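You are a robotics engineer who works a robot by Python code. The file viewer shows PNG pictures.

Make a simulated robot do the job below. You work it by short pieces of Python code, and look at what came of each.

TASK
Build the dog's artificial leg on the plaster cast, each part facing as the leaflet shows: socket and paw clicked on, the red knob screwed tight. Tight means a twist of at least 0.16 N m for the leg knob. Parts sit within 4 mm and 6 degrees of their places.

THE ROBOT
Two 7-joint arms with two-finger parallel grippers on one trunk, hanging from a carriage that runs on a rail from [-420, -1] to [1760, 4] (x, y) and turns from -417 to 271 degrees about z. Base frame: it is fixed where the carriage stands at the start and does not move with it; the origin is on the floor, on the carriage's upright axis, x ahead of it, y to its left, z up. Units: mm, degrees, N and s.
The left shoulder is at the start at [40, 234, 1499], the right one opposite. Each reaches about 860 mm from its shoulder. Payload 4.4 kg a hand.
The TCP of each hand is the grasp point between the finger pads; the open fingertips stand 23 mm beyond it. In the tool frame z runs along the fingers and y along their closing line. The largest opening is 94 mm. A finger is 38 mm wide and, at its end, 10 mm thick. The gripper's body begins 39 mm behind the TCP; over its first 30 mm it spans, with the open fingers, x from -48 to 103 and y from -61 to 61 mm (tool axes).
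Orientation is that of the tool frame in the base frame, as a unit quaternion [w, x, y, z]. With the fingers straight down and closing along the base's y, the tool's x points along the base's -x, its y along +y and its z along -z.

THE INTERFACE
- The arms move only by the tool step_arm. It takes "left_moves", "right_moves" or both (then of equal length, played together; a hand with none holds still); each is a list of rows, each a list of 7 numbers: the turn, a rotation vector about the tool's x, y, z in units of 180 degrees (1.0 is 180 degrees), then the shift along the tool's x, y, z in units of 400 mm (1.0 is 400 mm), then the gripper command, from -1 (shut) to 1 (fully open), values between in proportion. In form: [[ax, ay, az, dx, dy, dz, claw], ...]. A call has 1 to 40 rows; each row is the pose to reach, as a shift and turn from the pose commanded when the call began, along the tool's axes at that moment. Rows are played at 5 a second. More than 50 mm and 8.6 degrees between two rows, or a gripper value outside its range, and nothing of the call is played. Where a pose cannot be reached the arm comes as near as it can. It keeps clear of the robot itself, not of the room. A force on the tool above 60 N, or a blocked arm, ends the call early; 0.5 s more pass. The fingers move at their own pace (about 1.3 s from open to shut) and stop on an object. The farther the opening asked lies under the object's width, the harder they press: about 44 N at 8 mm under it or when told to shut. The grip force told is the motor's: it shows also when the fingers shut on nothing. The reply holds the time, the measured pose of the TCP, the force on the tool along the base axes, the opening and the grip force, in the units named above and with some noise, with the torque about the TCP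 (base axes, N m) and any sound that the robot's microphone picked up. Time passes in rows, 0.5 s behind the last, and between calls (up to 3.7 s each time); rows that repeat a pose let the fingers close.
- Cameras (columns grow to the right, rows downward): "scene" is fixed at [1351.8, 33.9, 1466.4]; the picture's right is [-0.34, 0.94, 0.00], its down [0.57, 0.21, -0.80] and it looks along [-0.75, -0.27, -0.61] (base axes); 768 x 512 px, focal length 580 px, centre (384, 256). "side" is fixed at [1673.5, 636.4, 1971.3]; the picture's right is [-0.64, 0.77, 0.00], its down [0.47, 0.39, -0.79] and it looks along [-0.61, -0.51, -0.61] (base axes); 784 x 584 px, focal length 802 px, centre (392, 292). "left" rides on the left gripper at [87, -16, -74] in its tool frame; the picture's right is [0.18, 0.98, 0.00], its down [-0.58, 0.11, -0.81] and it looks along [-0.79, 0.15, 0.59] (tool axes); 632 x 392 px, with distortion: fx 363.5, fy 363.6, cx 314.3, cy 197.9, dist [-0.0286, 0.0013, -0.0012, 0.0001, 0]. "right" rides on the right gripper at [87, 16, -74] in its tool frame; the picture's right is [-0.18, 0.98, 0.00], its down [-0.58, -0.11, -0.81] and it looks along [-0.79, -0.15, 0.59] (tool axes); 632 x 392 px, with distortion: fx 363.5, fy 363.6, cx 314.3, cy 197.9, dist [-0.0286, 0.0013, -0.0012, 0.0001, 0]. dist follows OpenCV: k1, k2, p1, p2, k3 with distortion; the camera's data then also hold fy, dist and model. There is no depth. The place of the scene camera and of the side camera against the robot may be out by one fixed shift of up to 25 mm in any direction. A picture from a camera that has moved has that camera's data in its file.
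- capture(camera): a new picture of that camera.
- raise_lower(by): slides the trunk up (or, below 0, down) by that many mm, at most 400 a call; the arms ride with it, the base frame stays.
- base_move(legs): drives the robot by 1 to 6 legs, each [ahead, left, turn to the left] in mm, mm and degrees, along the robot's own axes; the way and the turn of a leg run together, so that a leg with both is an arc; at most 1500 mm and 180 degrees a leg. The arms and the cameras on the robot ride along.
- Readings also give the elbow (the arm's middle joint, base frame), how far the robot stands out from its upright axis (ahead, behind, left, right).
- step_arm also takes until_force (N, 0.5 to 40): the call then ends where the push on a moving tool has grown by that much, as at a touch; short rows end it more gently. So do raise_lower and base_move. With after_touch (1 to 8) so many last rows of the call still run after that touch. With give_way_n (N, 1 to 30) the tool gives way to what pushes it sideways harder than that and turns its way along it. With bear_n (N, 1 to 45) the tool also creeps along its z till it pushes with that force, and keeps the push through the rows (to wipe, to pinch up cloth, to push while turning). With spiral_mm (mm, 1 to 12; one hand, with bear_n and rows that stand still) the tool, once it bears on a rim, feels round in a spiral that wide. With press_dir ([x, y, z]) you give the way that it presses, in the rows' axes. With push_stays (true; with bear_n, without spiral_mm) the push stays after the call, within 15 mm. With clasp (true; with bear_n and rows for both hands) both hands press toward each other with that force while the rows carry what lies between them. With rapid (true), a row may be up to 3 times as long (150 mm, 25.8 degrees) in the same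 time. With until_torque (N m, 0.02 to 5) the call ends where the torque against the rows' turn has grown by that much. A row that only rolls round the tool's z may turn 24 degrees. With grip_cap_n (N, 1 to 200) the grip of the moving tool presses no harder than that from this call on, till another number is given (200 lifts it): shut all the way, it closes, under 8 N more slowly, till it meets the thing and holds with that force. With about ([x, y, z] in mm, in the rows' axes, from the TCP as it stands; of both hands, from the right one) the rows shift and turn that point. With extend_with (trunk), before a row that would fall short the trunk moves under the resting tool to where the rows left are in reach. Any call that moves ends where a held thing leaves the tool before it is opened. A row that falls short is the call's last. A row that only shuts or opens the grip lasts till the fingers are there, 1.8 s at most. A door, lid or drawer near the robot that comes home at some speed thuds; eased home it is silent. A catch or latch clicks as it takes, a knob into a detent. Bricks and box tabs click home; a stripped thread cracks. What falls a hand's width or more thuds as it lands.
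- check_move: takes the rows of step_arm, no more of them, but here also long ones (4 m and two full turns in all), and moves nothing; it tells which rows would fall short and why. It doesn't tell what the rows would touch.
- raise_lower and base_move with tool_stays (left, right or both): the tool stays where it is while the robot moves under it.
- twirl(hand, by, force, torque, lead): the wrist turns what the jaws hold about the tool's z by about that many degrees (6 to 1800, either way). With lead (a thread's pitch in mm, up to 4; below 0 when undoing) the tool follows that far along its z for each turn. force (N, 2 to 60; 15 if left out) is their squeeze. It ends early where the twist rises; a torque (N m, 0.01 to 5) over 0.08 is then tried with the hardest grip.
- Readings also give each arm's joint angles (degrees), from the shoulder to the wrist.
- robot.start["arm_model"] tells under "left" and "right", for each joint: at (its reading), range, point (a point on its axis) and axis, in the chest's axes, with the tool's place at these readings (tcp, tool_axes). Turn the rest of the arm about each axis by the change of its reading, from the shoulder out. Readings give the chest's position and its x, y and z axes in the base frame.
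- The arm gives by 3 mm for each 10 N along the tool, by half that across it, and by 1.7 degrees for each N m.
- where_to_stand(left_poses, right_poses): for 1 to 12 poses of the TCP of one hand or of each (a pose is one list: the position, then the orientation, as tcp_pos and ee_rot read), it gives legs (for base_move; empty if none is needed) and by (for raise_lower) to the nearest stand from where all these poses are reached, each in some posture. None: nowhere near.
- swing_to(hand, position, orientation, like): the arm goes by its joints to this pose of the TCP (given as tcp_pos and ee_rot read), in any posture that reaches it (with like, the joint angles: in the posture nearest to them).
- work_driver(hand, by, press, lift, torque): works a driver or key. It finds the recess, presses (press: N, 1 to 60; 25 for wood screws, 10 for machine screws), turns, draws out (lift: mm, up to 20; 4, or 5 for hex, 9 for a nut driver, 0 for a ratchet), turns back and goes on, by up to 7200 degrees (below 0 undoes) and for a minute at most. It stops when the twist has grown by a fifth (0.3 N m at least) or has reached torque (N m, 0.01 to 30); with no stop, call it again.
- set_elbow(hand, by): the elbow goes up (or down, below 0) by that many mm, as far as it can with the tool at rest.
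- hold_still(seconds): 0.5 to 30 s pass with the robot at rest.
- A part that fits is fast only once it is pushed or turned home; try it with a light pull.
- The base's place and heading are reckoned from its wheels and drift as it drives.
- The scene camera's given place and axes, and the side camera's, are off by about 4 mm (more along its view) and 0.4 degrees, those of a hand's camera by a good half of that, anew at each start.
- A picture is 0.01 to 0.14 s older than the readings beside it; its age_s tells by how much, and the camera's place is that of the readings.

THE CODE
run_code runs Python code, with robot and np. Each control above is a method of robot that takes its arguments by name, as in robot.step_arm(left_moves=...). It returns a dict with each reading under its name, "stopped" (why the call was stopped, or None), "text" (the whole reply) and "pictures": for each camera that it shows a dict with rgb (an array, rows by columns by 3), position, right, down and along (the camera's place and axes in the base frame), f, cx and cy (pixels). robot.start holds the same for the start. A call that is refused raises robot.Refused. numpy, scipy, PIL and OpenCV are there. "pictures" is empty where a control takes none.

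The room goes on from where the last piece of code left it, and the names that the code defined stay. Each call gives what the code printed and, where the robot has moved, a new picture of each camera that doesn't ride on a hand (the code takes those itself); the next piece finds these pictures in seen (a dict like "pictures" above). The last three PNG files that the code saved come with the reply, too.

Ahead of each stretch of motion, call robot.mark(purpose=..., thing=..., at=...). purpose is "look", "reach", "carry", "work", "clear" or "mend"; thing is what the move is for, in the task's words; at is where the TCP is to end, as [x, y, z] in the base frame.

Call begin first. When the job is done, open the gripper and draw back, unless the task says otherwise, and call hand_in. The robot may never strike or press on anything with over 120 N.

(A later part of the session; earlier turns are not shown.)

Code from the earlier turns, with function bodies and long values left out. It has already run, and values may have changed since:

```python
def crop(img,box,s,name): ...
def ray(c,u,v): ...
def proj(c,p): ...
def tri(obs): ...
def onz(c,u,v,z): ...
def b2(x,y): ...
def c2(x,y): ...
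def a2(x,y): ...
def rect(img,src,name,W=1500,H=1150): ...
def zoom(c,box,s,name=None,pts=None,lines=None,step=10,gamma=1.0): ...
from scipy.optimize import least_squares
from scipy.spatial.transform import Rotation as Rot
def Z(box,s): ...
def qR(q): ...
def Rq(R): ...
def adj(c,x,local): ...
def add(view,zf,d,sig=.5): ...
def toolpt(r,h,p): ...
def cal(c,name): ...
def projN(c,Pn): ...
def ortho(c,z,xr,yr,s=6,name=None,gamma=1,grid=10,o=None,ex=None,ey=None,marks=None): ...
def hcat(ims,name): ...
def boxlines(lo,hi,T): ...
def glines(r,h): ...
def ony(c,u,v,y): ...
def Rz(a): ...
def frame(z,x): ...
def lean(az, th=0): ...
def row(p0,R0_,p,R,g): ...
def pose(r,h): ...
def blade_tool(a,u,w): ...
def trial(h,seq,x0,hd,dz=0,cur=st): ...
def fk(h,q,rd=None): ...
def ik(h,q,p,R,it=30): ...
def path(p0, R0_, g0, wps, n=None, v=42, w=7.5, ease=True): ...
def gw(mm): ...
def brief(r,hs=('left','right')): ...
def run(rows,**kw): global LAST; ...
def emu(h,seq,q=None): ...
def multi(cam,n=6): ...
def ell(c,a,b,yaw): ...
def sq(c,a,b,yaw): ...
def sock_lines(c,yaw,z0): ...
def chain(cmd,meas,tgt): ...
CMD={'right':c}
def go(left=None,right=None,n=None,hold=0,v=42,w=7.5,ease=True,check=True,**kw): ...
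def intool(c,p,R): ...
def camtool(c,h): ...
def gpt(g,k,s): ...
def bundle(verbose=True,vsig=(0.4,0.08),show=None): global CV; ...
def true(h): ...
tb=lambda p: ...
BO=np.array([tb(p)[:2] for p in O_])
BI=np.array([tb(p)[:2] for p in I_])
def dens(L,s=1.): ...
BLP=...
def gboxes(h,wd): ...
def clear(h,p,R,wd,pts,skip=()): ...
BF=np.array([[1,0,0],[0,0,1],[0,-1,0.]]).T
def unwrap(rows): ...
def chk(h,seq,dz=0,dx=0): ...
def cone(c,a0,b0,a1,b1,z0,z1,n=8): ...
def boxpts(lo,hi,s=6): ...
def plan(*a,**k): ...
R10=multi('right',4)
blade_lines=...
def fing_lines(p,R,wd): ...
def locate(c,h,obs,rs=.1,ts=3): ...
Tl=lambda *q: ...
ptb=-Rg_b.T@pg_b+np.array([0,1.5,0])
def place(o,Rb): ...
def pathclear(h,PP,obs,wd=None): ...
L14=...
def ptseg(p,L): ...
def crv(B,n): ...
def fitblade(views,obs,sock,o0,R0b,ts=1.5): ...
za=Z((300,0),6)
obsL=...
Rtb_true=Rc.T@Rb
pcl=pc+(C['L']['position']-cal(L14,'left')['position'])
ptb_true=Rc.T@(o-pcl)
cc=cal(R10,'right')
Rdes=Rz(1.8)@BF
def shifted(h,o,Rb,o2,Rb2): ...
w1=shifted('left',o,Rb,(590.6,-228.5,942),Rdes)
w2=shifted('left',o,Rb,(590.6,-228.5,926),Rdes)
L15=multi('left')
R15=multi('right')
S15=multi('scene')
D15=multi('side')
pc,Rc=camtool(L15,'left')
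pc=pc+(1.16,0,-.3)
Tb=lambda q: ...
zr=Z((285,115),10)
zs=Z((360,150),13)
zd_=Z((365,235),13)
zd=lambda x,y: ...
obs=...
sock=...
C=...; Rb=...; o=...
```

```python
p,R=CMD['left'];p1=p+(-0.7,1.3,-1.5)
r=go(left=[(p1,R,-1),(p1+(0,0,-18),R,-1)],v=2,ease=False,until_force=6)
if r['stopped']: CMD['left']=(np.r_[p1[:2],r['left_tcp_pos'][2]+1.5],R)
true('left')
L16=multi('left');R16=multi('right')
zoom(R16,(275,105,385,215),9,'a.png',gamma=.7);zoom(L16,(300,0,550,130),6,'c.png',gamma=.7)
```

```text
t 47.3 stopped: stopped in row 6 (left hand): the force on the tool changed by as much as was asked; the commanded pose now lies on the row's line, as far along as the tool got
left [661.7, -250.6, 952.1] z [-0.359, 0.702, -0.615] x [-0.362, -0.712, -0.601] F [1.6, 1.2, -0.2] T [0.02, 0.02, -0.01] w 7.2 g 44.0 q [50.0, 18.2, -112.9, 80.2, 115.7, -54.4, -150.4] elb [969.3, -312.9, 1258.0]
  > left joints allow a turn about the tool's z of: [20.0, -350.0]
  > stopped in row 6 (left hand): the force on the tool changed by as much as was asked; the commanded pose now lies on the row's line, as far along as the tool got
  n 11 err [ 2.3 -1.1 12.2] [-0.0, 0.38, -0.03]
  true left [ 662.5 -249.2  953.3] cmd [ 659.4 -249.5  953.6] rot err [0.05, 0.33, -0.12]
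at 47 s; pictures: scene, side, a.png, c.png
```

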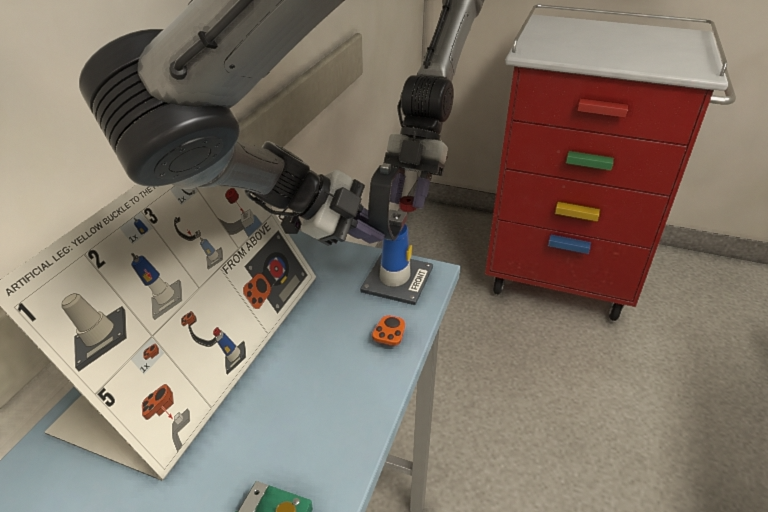

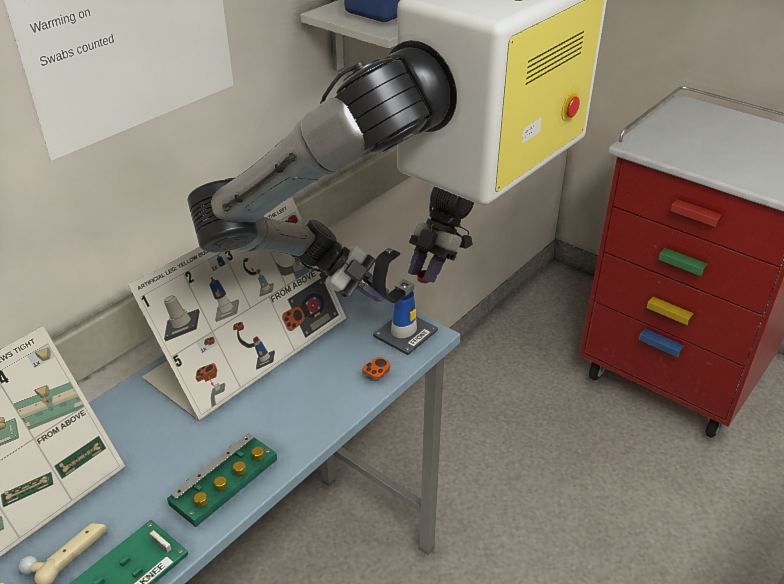

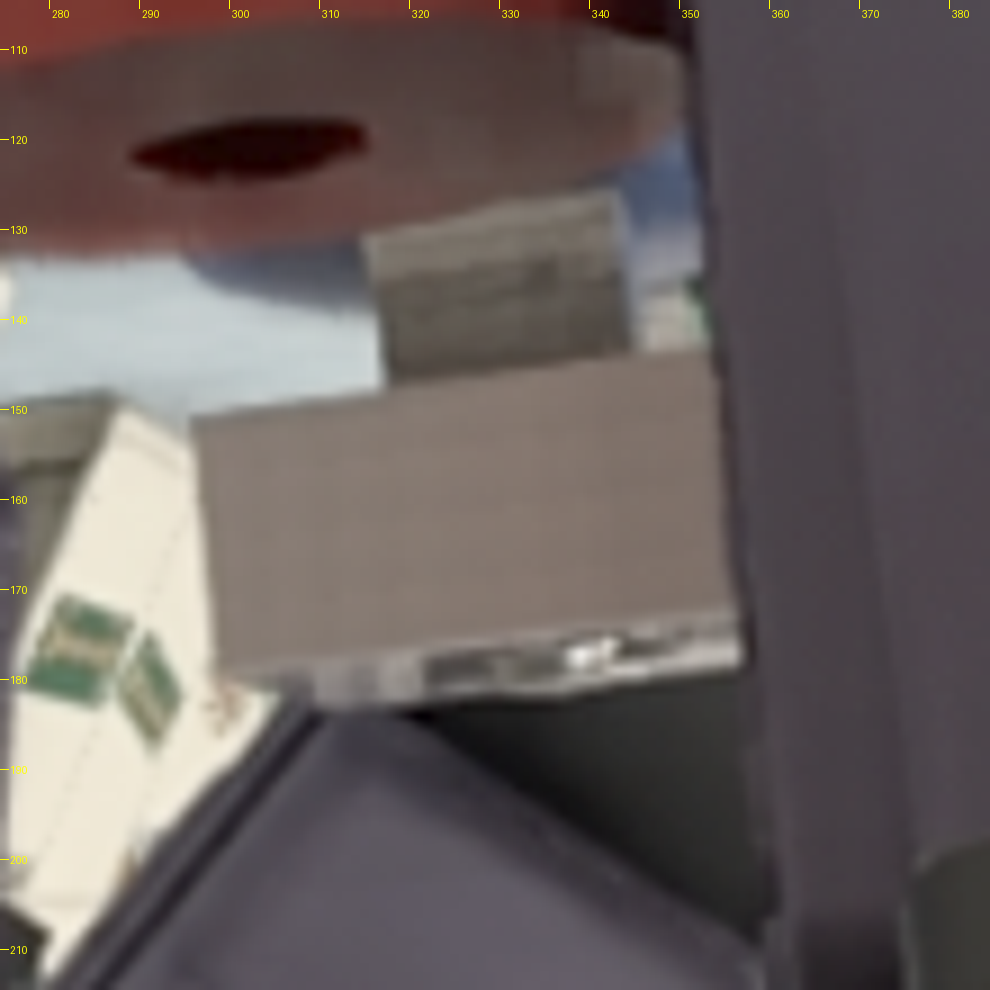

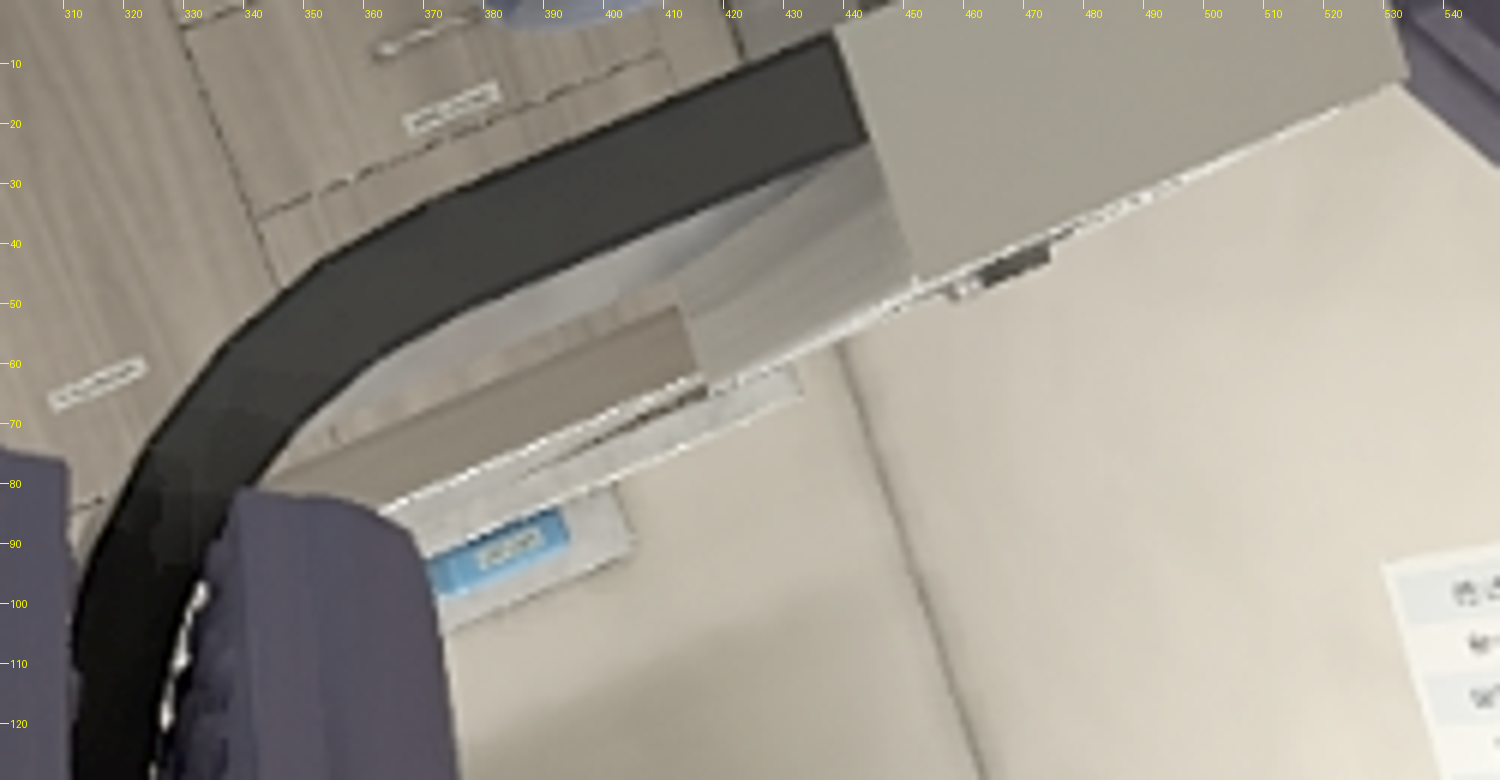

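```python
zr=Z((275,105),9)
obsL=[('L',q,za(*p),.6) for q,p in[((-15,14,15),(1410,78)),((15,14,15),(916,283)),((15,14,-15),(708,391)),((15,0,15),(833,30)),((15,6.2,15),(867,142))]]+obsL[5:]
obs=obsL+[('R',(-15,0,15),zr(189,417),.4),('R',(-15,14,15),zr(215,676),.6),('R',[(-15,0,15),(-15,0,-15)],zr(700,346),.4),('R',[(-15,14,15),(-15,14,-15)],zr(725,606),.5)]
sock=[('R',Rz(1.8)@(-7,-7,0),zr(362,236),.5),('R',Rz(1.8)@(-7,7,0),zr(612,190),.5),('L',(0,0,26.1),za(1001,280),.8)]
pc,Rc=camtool(L16,'left')
o,Rb,ax,C=fitblade({'L':(L16,'left'),'R':(R16,'right')},obs,sock,pc+Rc@ptb_true,Rc@Rtb_true)
print('offset',o-ax)
Tb=lambda q:o+Rb@q
zoom(C['L'],(390,0,550,80),9,'a.png',gamma=.7,lines=blade_lines(Tb)+sock_lines(ax,1.8,ax[2]-69))
```

```text
res [-0.2, -0.1, -0.2, 0.7, 0.1, -0.5, -0.7, -1.2, 0.5, 0.0, -0.4, -0.5, -0.0, 0.1, -1.0, 0.6, 0.3, 0.2, 1.2, 0.6, -0.5, 0.3, -0.2, -0.2, 0.3, 0.4, 0.5, -1.8, -0.1, -1.6, -0.1, 0.4, 0.4, 1.0]
block [ 589.3 -229.3  920.7] axis [ 590.7 -228.4  910. ] rot vs upright [-0.08, 0.02, 1.78] sd [0.65, 0.56, 0.75, 0.35, 0.25, 0.46, 0.48, 0.46, 0.75]
L [-0.21, -0.54, 0.16, 0.01, 0.01, -0.01]
R [-1.9, 0.59, -0.24, 0.03, 0.0, 0.01]
offset [-1.4 -0.9 10.6]
at 47 s; pictures: a.png
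```

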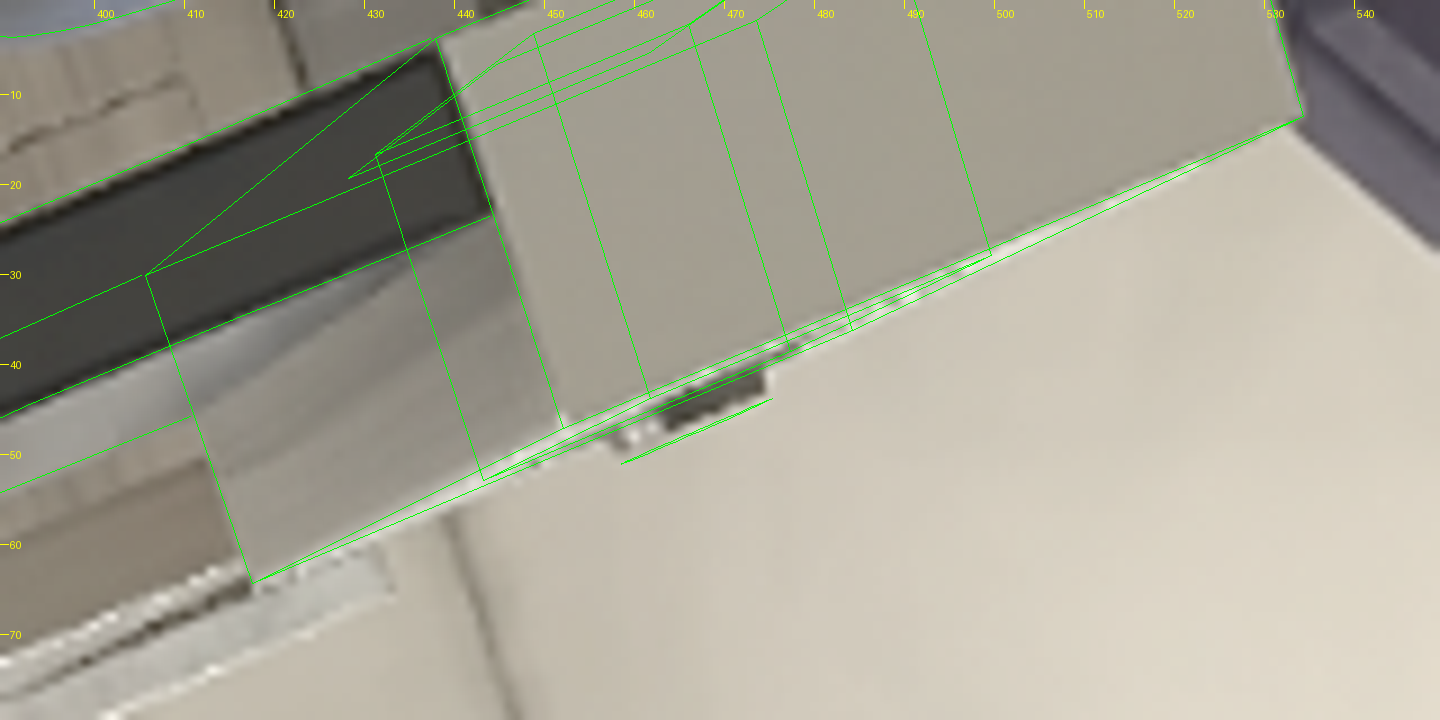

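```python
p,R=CMD['left'];p1=p+(1.6,1.1,0.3)
r=go(left=[(p1,R,-1),(p1+(0,0,-14.5),R,-1)],v=1.8,ease=False,until_force=7)
if r['stopped']: CMD['left']=(np.r_[p1[:2],r['left_tcp_pos'][2]+1.5],R)
true('left')
L17=multi('left');R17=multi('right')
zoom(R17,(275,105,385,215),9,'a.png',gamma=.7);zoom(L17,(300,0,550,130),6,'c.png',gamma=.7)
```

```text
t 50.1 stopped: stopped in row 10 (left hand): the force on the tool changed by as much as was asked; the commanded pose now lies on the row's line, as far along as the tool got
left [663.2, -249.7, 941.6] z [-0.358, 0.706, -0.612] x [-0.367, -0.709, -0.603] F [2.4, 1.5, 0.4] T [-0.02, 0.01, -0.08] w 7.2 g 44.4 q [48.5, 17.6, -112.1, 77.7, 115.7, -55.2, -152.3] elb [969.4, -307.7, 1249.1]
  > left joints allow a turn about the tool's z of: [20.0, -350.0]
  > stopped in row 10 (left hand): the force on the tool changed by as much as was asked; the commanded pose now lies on the row's line, as far along as the tool got
  n 10 err [ 2.2 -1.3  2.2] [0.2, 0.53, -0.28]
  true left [ 662.9 -250.3  941.6] cmd [ 661.  -248.4  943.1] rot err [0.1, 0.41, -0.4]
at 50 s; pictures: scene, side, a.png, c.png
```

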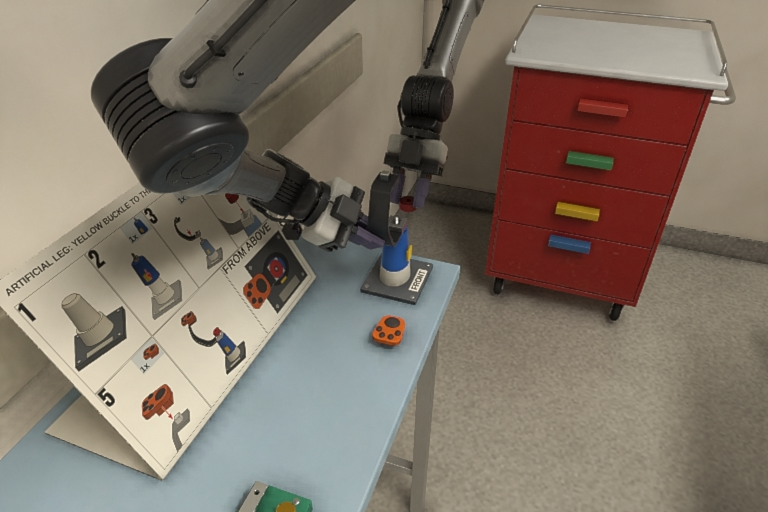

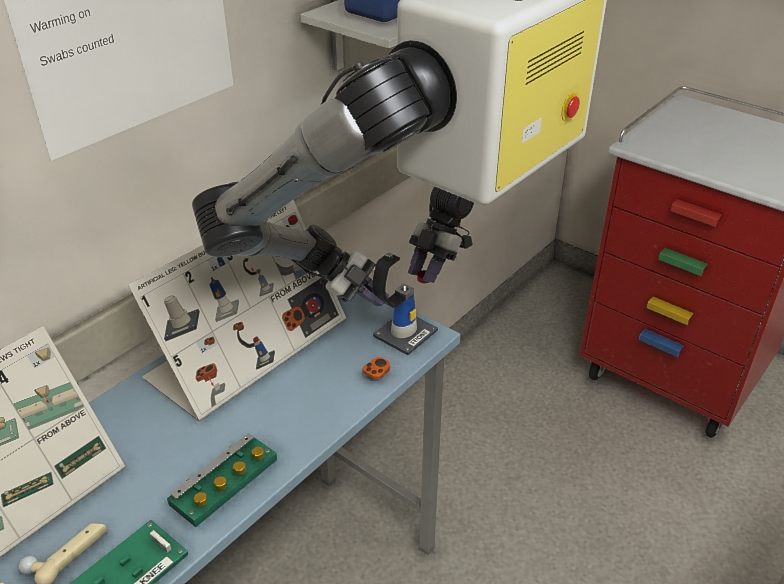

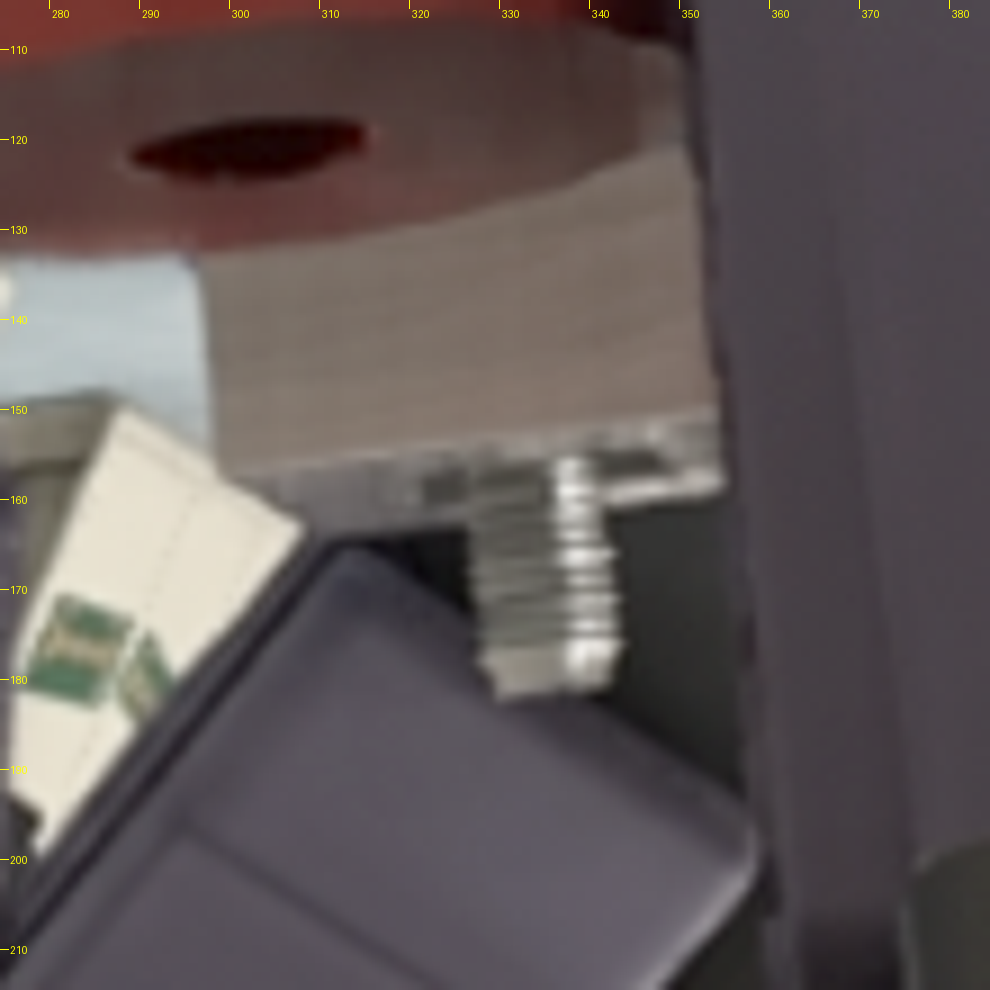

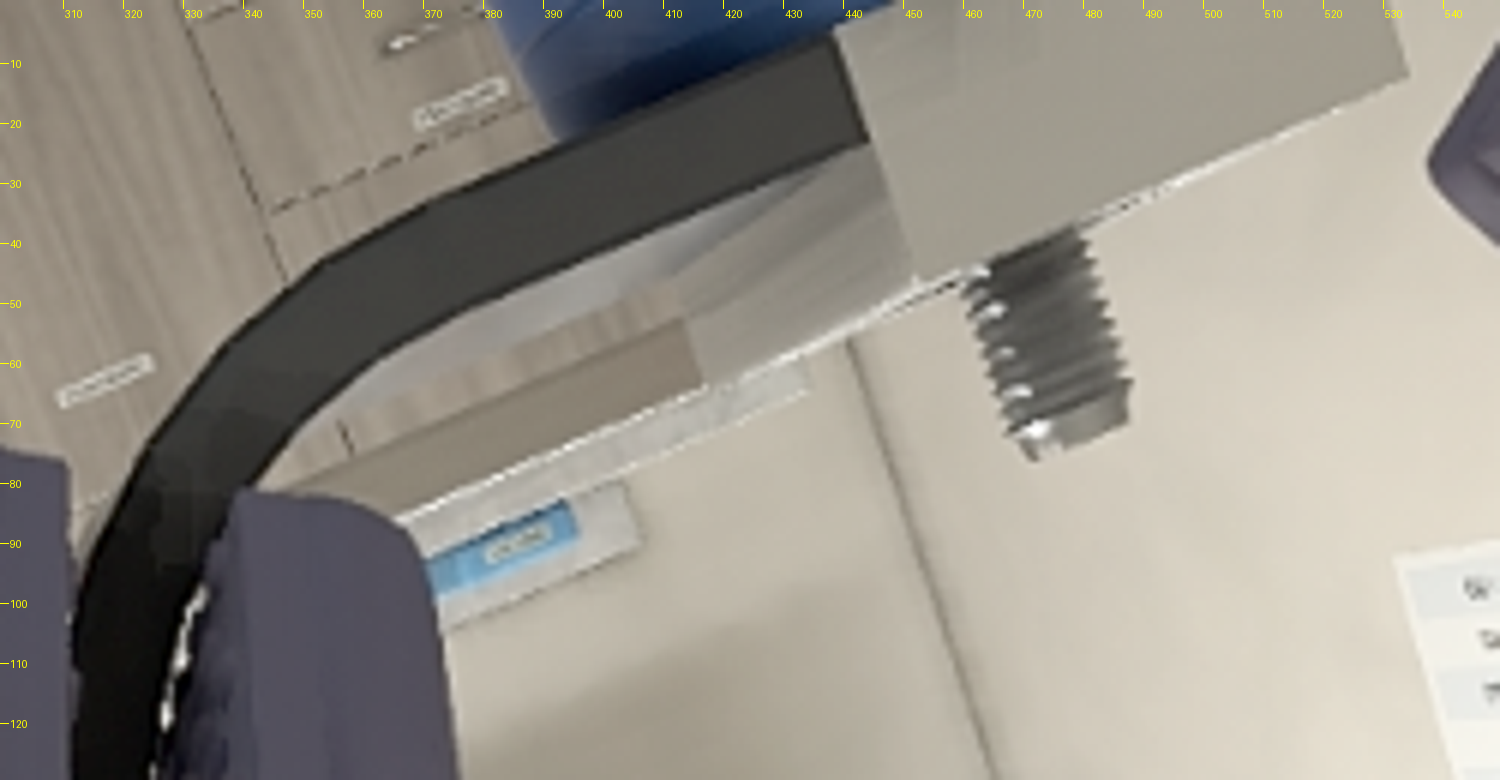

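```python
def gcloud(h,p,R,wd,s=6):
    out=[]
    for k,(lo,hi) in gboxes(h,wd).items():
        g=[np.linspace(a,b,max(2,int((b-a)/s)+1)) for a,b in zip(lo,hi)]
        G=np.stack(np.meshgrid(*g),-1).reshape(-1,3);G=G[(np.isclose(G,lo)|np.isclose(G,hi)).any(1)];out.append(G)
    return np.vstack(out)@R.T+p
pl,Rl=camtool(L17,'left');O_L=gcloud('left',pl,Rl,7)
AX=np.array([590.6,-228.4,910.]);Rdes=Rz(1.8)@BF;W=BLP@Rdes.T+AX
for az in(170,180,190,200,210,220,240): print(az,[ (clear('right',np.r_[AX[:2],z],lean(az,35),31,O_L),clear('right',np.r_[AX[:2],z],lean(az,35),31,W)) for z in(976,958)])
zoom(R17,(235,40,365,145),10,'a.png',gamma=.6)
```

```text
170 [((32.1, 'f-'), (18.4, 'motor')), ((24.5, 'f+'), (17.8, 'motor'))]
180 [((31.5, 'f-'), (20.5, 'motor')), ((24.3, 'f-'), (19.6, 'f+'))]
190 [((29.5, 'f-'), (19.2, 'motor')), ((20.5, 'f-'), (18.6, 'f-'))]
200 [((26.4, 'f-'), (17.2, 'motor')), ((17.2, 'f-'), (16.6, 'motor'))]
210 [((24.3, 'f-'), (16.0, 'motor')), ((15.3, 'f-'), (14.8, 'f-'))]
220 [((23.4, 'f-'), (15.3, 'motor')), ((14.1, 'f-'), (13.0, 'f-'))]
240 [((17.6, 'rail'), (7.3, 'rail')), ((11.0, 'rail'), (12.1, 'f-'))]
at 50 s; pictures: a.png
```

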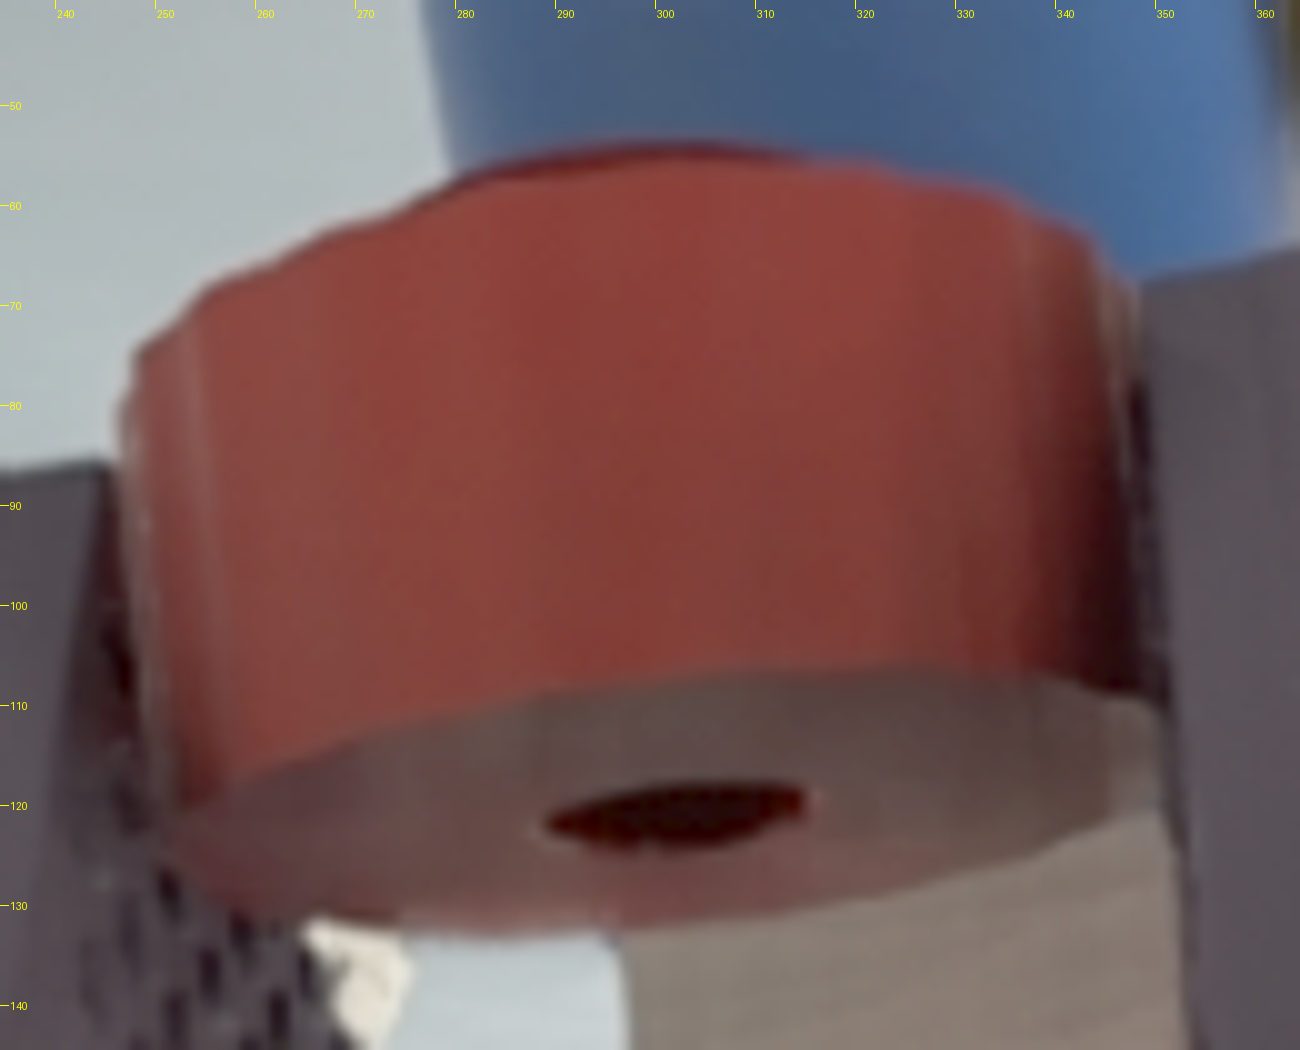

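```python
robot.mark(purpose='carry',thing='red knob',at=[590.6,-228.4,968])
r=go(right=[((545,-228.5,972),lean(184,35),-1),((591.0,-227.2,977),lean(190,35),-1)],v=20,hold=1)
if r:
    true('right');true('left')
    L18=multi('left');R18=multi('right')
    zoom(R18,(235,0,365,145),8,'a.png',gamma=.6);zoom(L18,(400,0,600,200),6,'b.png',gamma=.6)
```

```text
t 51.8 stopped: None
right [588.8, -228.8, 975.9] z [0.559, 0.095, -0.824] x [-0.811, -0.146, -0.567] F [0.0, -0.7, -0.2] T [0.04, -0.04, 0.01] w 30.8 g 44.0 q [44.9, 36.4, -112.1, 110.7, 38.1, -31.3, -8.5] elb [212.8, -251.2, 1266.4]
  > right joints allow a turn about the tool's z of: [270.0, -230.0]
  n 7 err [-2.2 -1.6 -1.1] [-0.31, 0.4, 0.02]
  true right [ 591.  -229.5  976.1] cmd [ 591.  -227.2  977. ] rot err [-0.29, 0.38, 0.12]
  true left [ 664.6 -249.3  942.2] cmd [ 661.  -248.4  943.1] rot err [0.03, 0.43, -0.17]
at 52 s; pictures: scene, side, a.png, b.png
```

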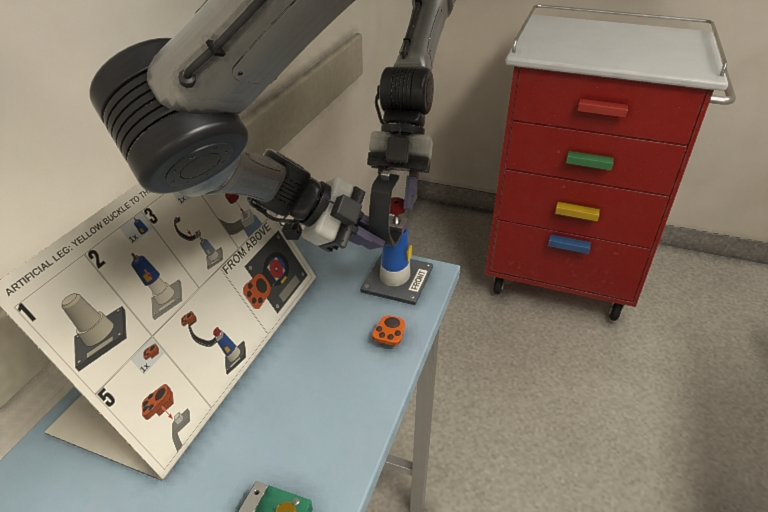

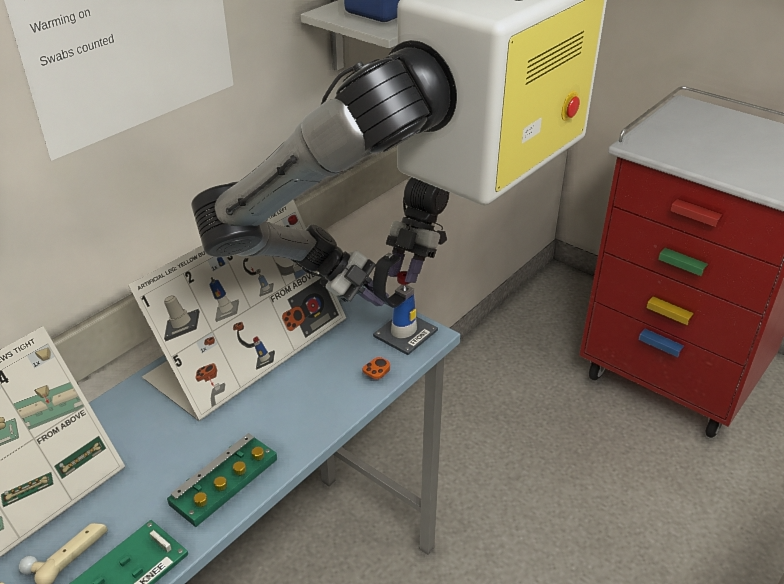

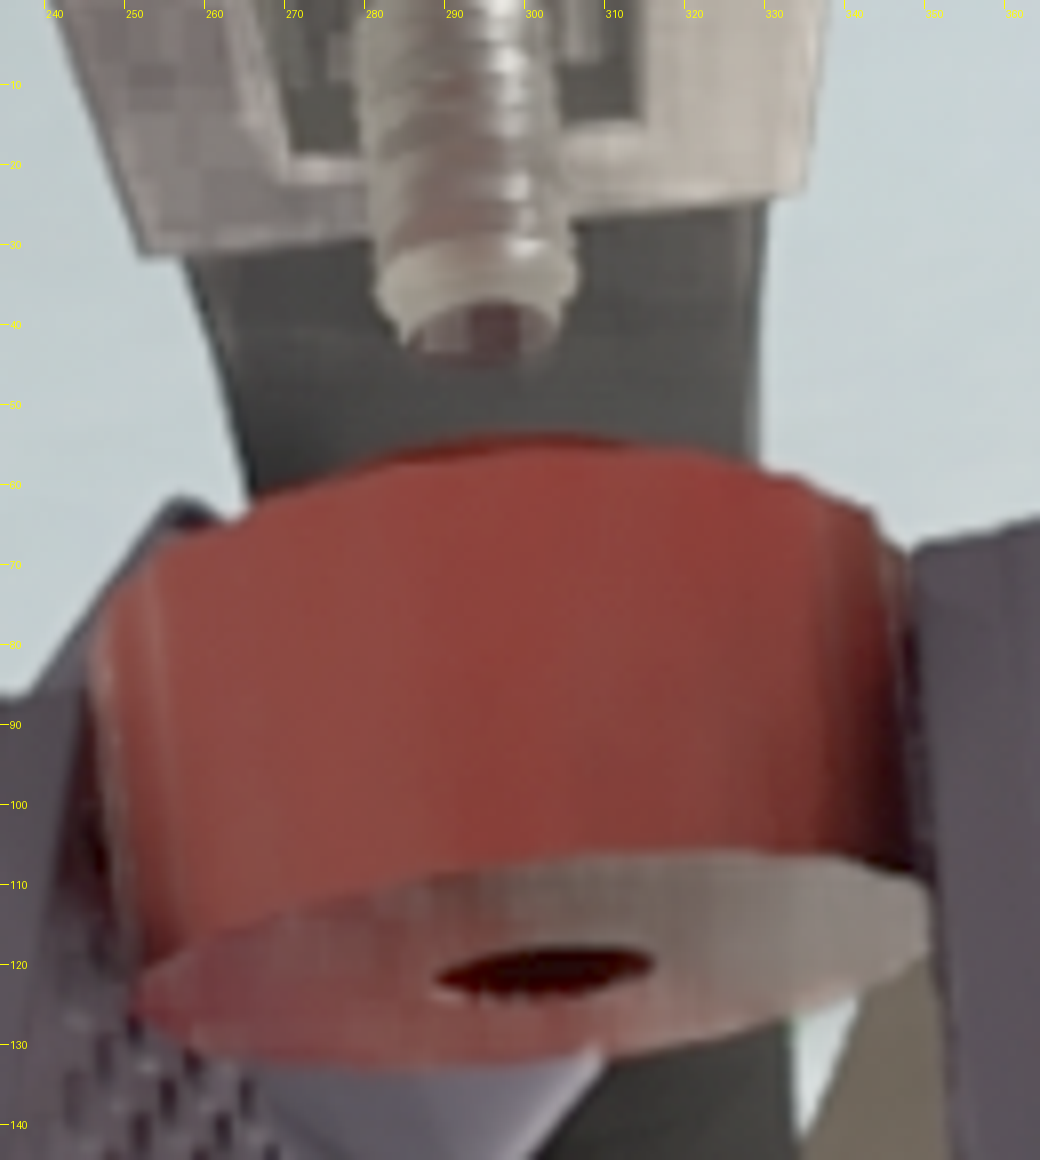

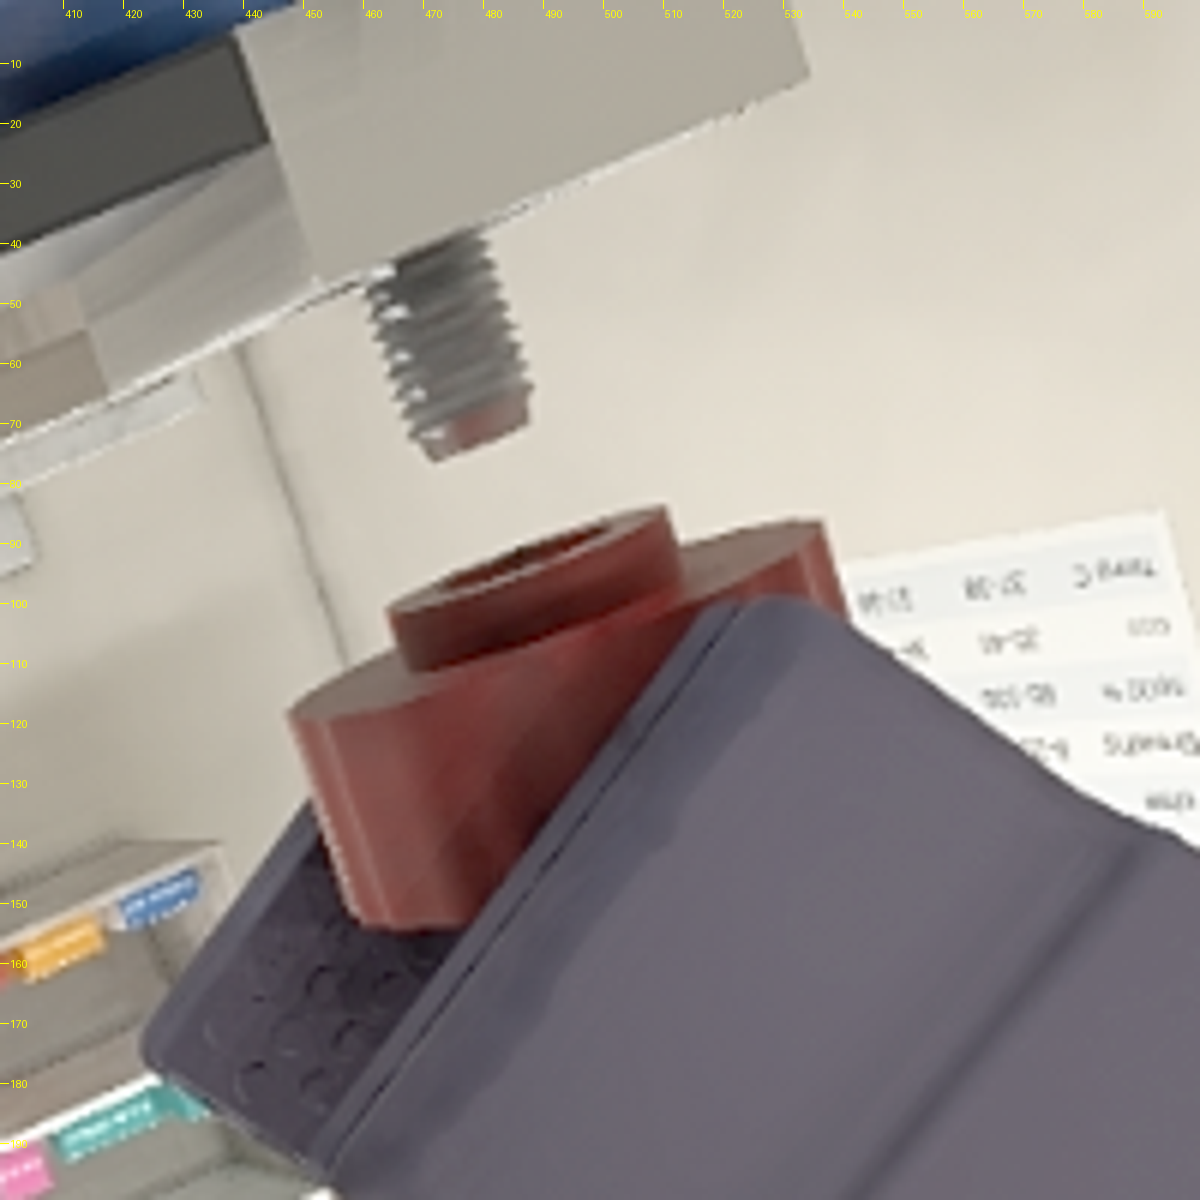

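```python
zl=Z((400,0),6);zr=Z((235,0),8)
def fitknob():
    V={'L':(L18,'left'),'R':(R18,'right')}
    def un(x):
        C={v:adj(cal(*V[v]),x[7+6*i:13+6*i],False) for i,v in enumerate(V)};a=np.array([np.radians(x[3]),np.radians(x[4]),1]);return AX+(0,0,33)+x[:3],a/np.linalg.norm(a),C
    def f(x):
        k,a,C=un(x);r=[];Tb=lambda *q:AX+Rdes@np.array(q,float)
        for v,p,uv,s in[('L',AX+(0,0,26),zl(482,442),.4),('R',AX+(0,0,26),zr(479,335),.5),('L',k,zl(526,558.5),.5),('L',k+4*a,zl(556,617.5),.8),('R',k+x[5]*a+18*a,zr(545,972),.5),
            ('R',Tb(15,14,15),zr(140,257),1.5),('R',Tb(15,14,-15),zr(805,192),1.5),('L',Tb(-15,14,15),zl(810,76),1.5),('L',Tb(15,14,15),zl(316,283),1.5),('L',Tb(15,14,-15),zl(108,391),1.5)]:
            r+=list((projN(C[v],p)-uv)/s)
        for v,uv in[('L',zl(289,713)),('L',zl(352,900)),('L',zl(823,522)),('L',zl(848,615)),('R',zr(90,655)),('R',zr(128,960))]:
            o,d=ray(C[v],*uv);n=np.cross(d,a);r.append((abs((o-k)@n)/np.linalg.norm(n)-15.5-x[6])/.2)
        r+=[x[5]/.5,x[6]/.3,x[3]/1.5,x[4]/1.5]
        for i in range(2): r+=list(x[7+6*i:10+6*i]/1.5)+list(x[10+6*i:13+6*i]/.15)
        return np.array(r)
    s=least_squares(f,np.zeros(19));k,a,C=un(s.x);print(np.round(s.fun[:26],1).tolist());print('hub',k-AX,'tilt',s.x[3:5],'dh,dr',s.x[5:7],'L',s.x[7:10],'R',s.x[13:16]);return k,a,s.x[13:16]
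k,a,sh=fitknob()
pc,Rc=camtool(R18,'right');pc=pc+sh;KT=Rc.T@(k-pc);KA=Rc.T@a;print('TCP',pc,'knob in tool',KT,np.round(KA,3),'cmd',CMD['right'][0])
```

```text
[0.2, -0.2, -0.0, -0.3, 0.1, -0.0, -2.4, 0.4, -0.3, 0.2, -0.1, 0.7, 0.2, 0.0, -0.3, 0.4, -0.2, 0.6, 0.0, 0.1, 0.8, 0.0, -0.5, -0.4, 0.4, 0.1]
hub [-0.2 -0.5 33.7] tilt [0.1 1.2] dh,dr [-0.2  0.2] L [-0.9  0.2  0.3] R [0.5 1.  0.4]
TCP [ 591.5 -228.5  976.5] knob in tool [19.5 -0.1 26.4] [-0.6  0.  -0.8] cmd [ 591.  -227.2  977. ]
at 52 s; pictures: none, as the robot has not moved
```

```python
Q=Rot.from_euler('x',0.8,degrees=True).as_matrix()
p1,R1k=shifted('right',k,np.eye(3),(AX[0],AX[1],k[2]-3),Q)
r=go(right=[(p1,R1k,-1),(p1+(0,0,-14),R1k,-1)],v=1.8,ease=False,until_force=5)
if r['stopped']: CMD['right']=(np.r_[p1[:2],r['right_tcp_pos'][2]+1.1],R1k)
true('right')
L19=multi('left');R19=multi('right')
zoom(R19,(235,0,365,145),8,'a.png',gamma=.6);zoom(L19,(400,0,600,200),6,'b.png',gamma=.6)
```

```text
t 54.1 stopped: stopped in row 9 (right hand): the force on the tool changed by as much as was asked; the commanded pose now lies on the row's line, as far along as the tool got
right [589.7, -228.9, 960.9] z [0.561, 0.106, -0.821] x [-0.809, -0.138, -0.571] F [-2.0, 0.4, 0.5] T [-0.13, 0.04, 0.0] w 30.8 g 44.1 q [44.6, 35.2, -112.9, 107.8, 39.6, -29.1, -9.8] elb [219.7, -254.1, 1261.9]
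  > right joints allow a turn about the tool's z of: [270.0, -230.0]
  > stopped in row 9 (right hand): the force on the tool changed by as much as was asked; the commanded pose now lies on the row's line, as far along as the tool got
  n 10 err [-1.5 -1.7  0.9] [-0.37, 0.24, 0.01]
  true right [ 592.  -229.4  963.3] cmd [ 591.2 -227.2  962. ] rot err [-0.31, 0.3, 0.14]
at 54 s; pictures: scene, side, a.png, b.png
```

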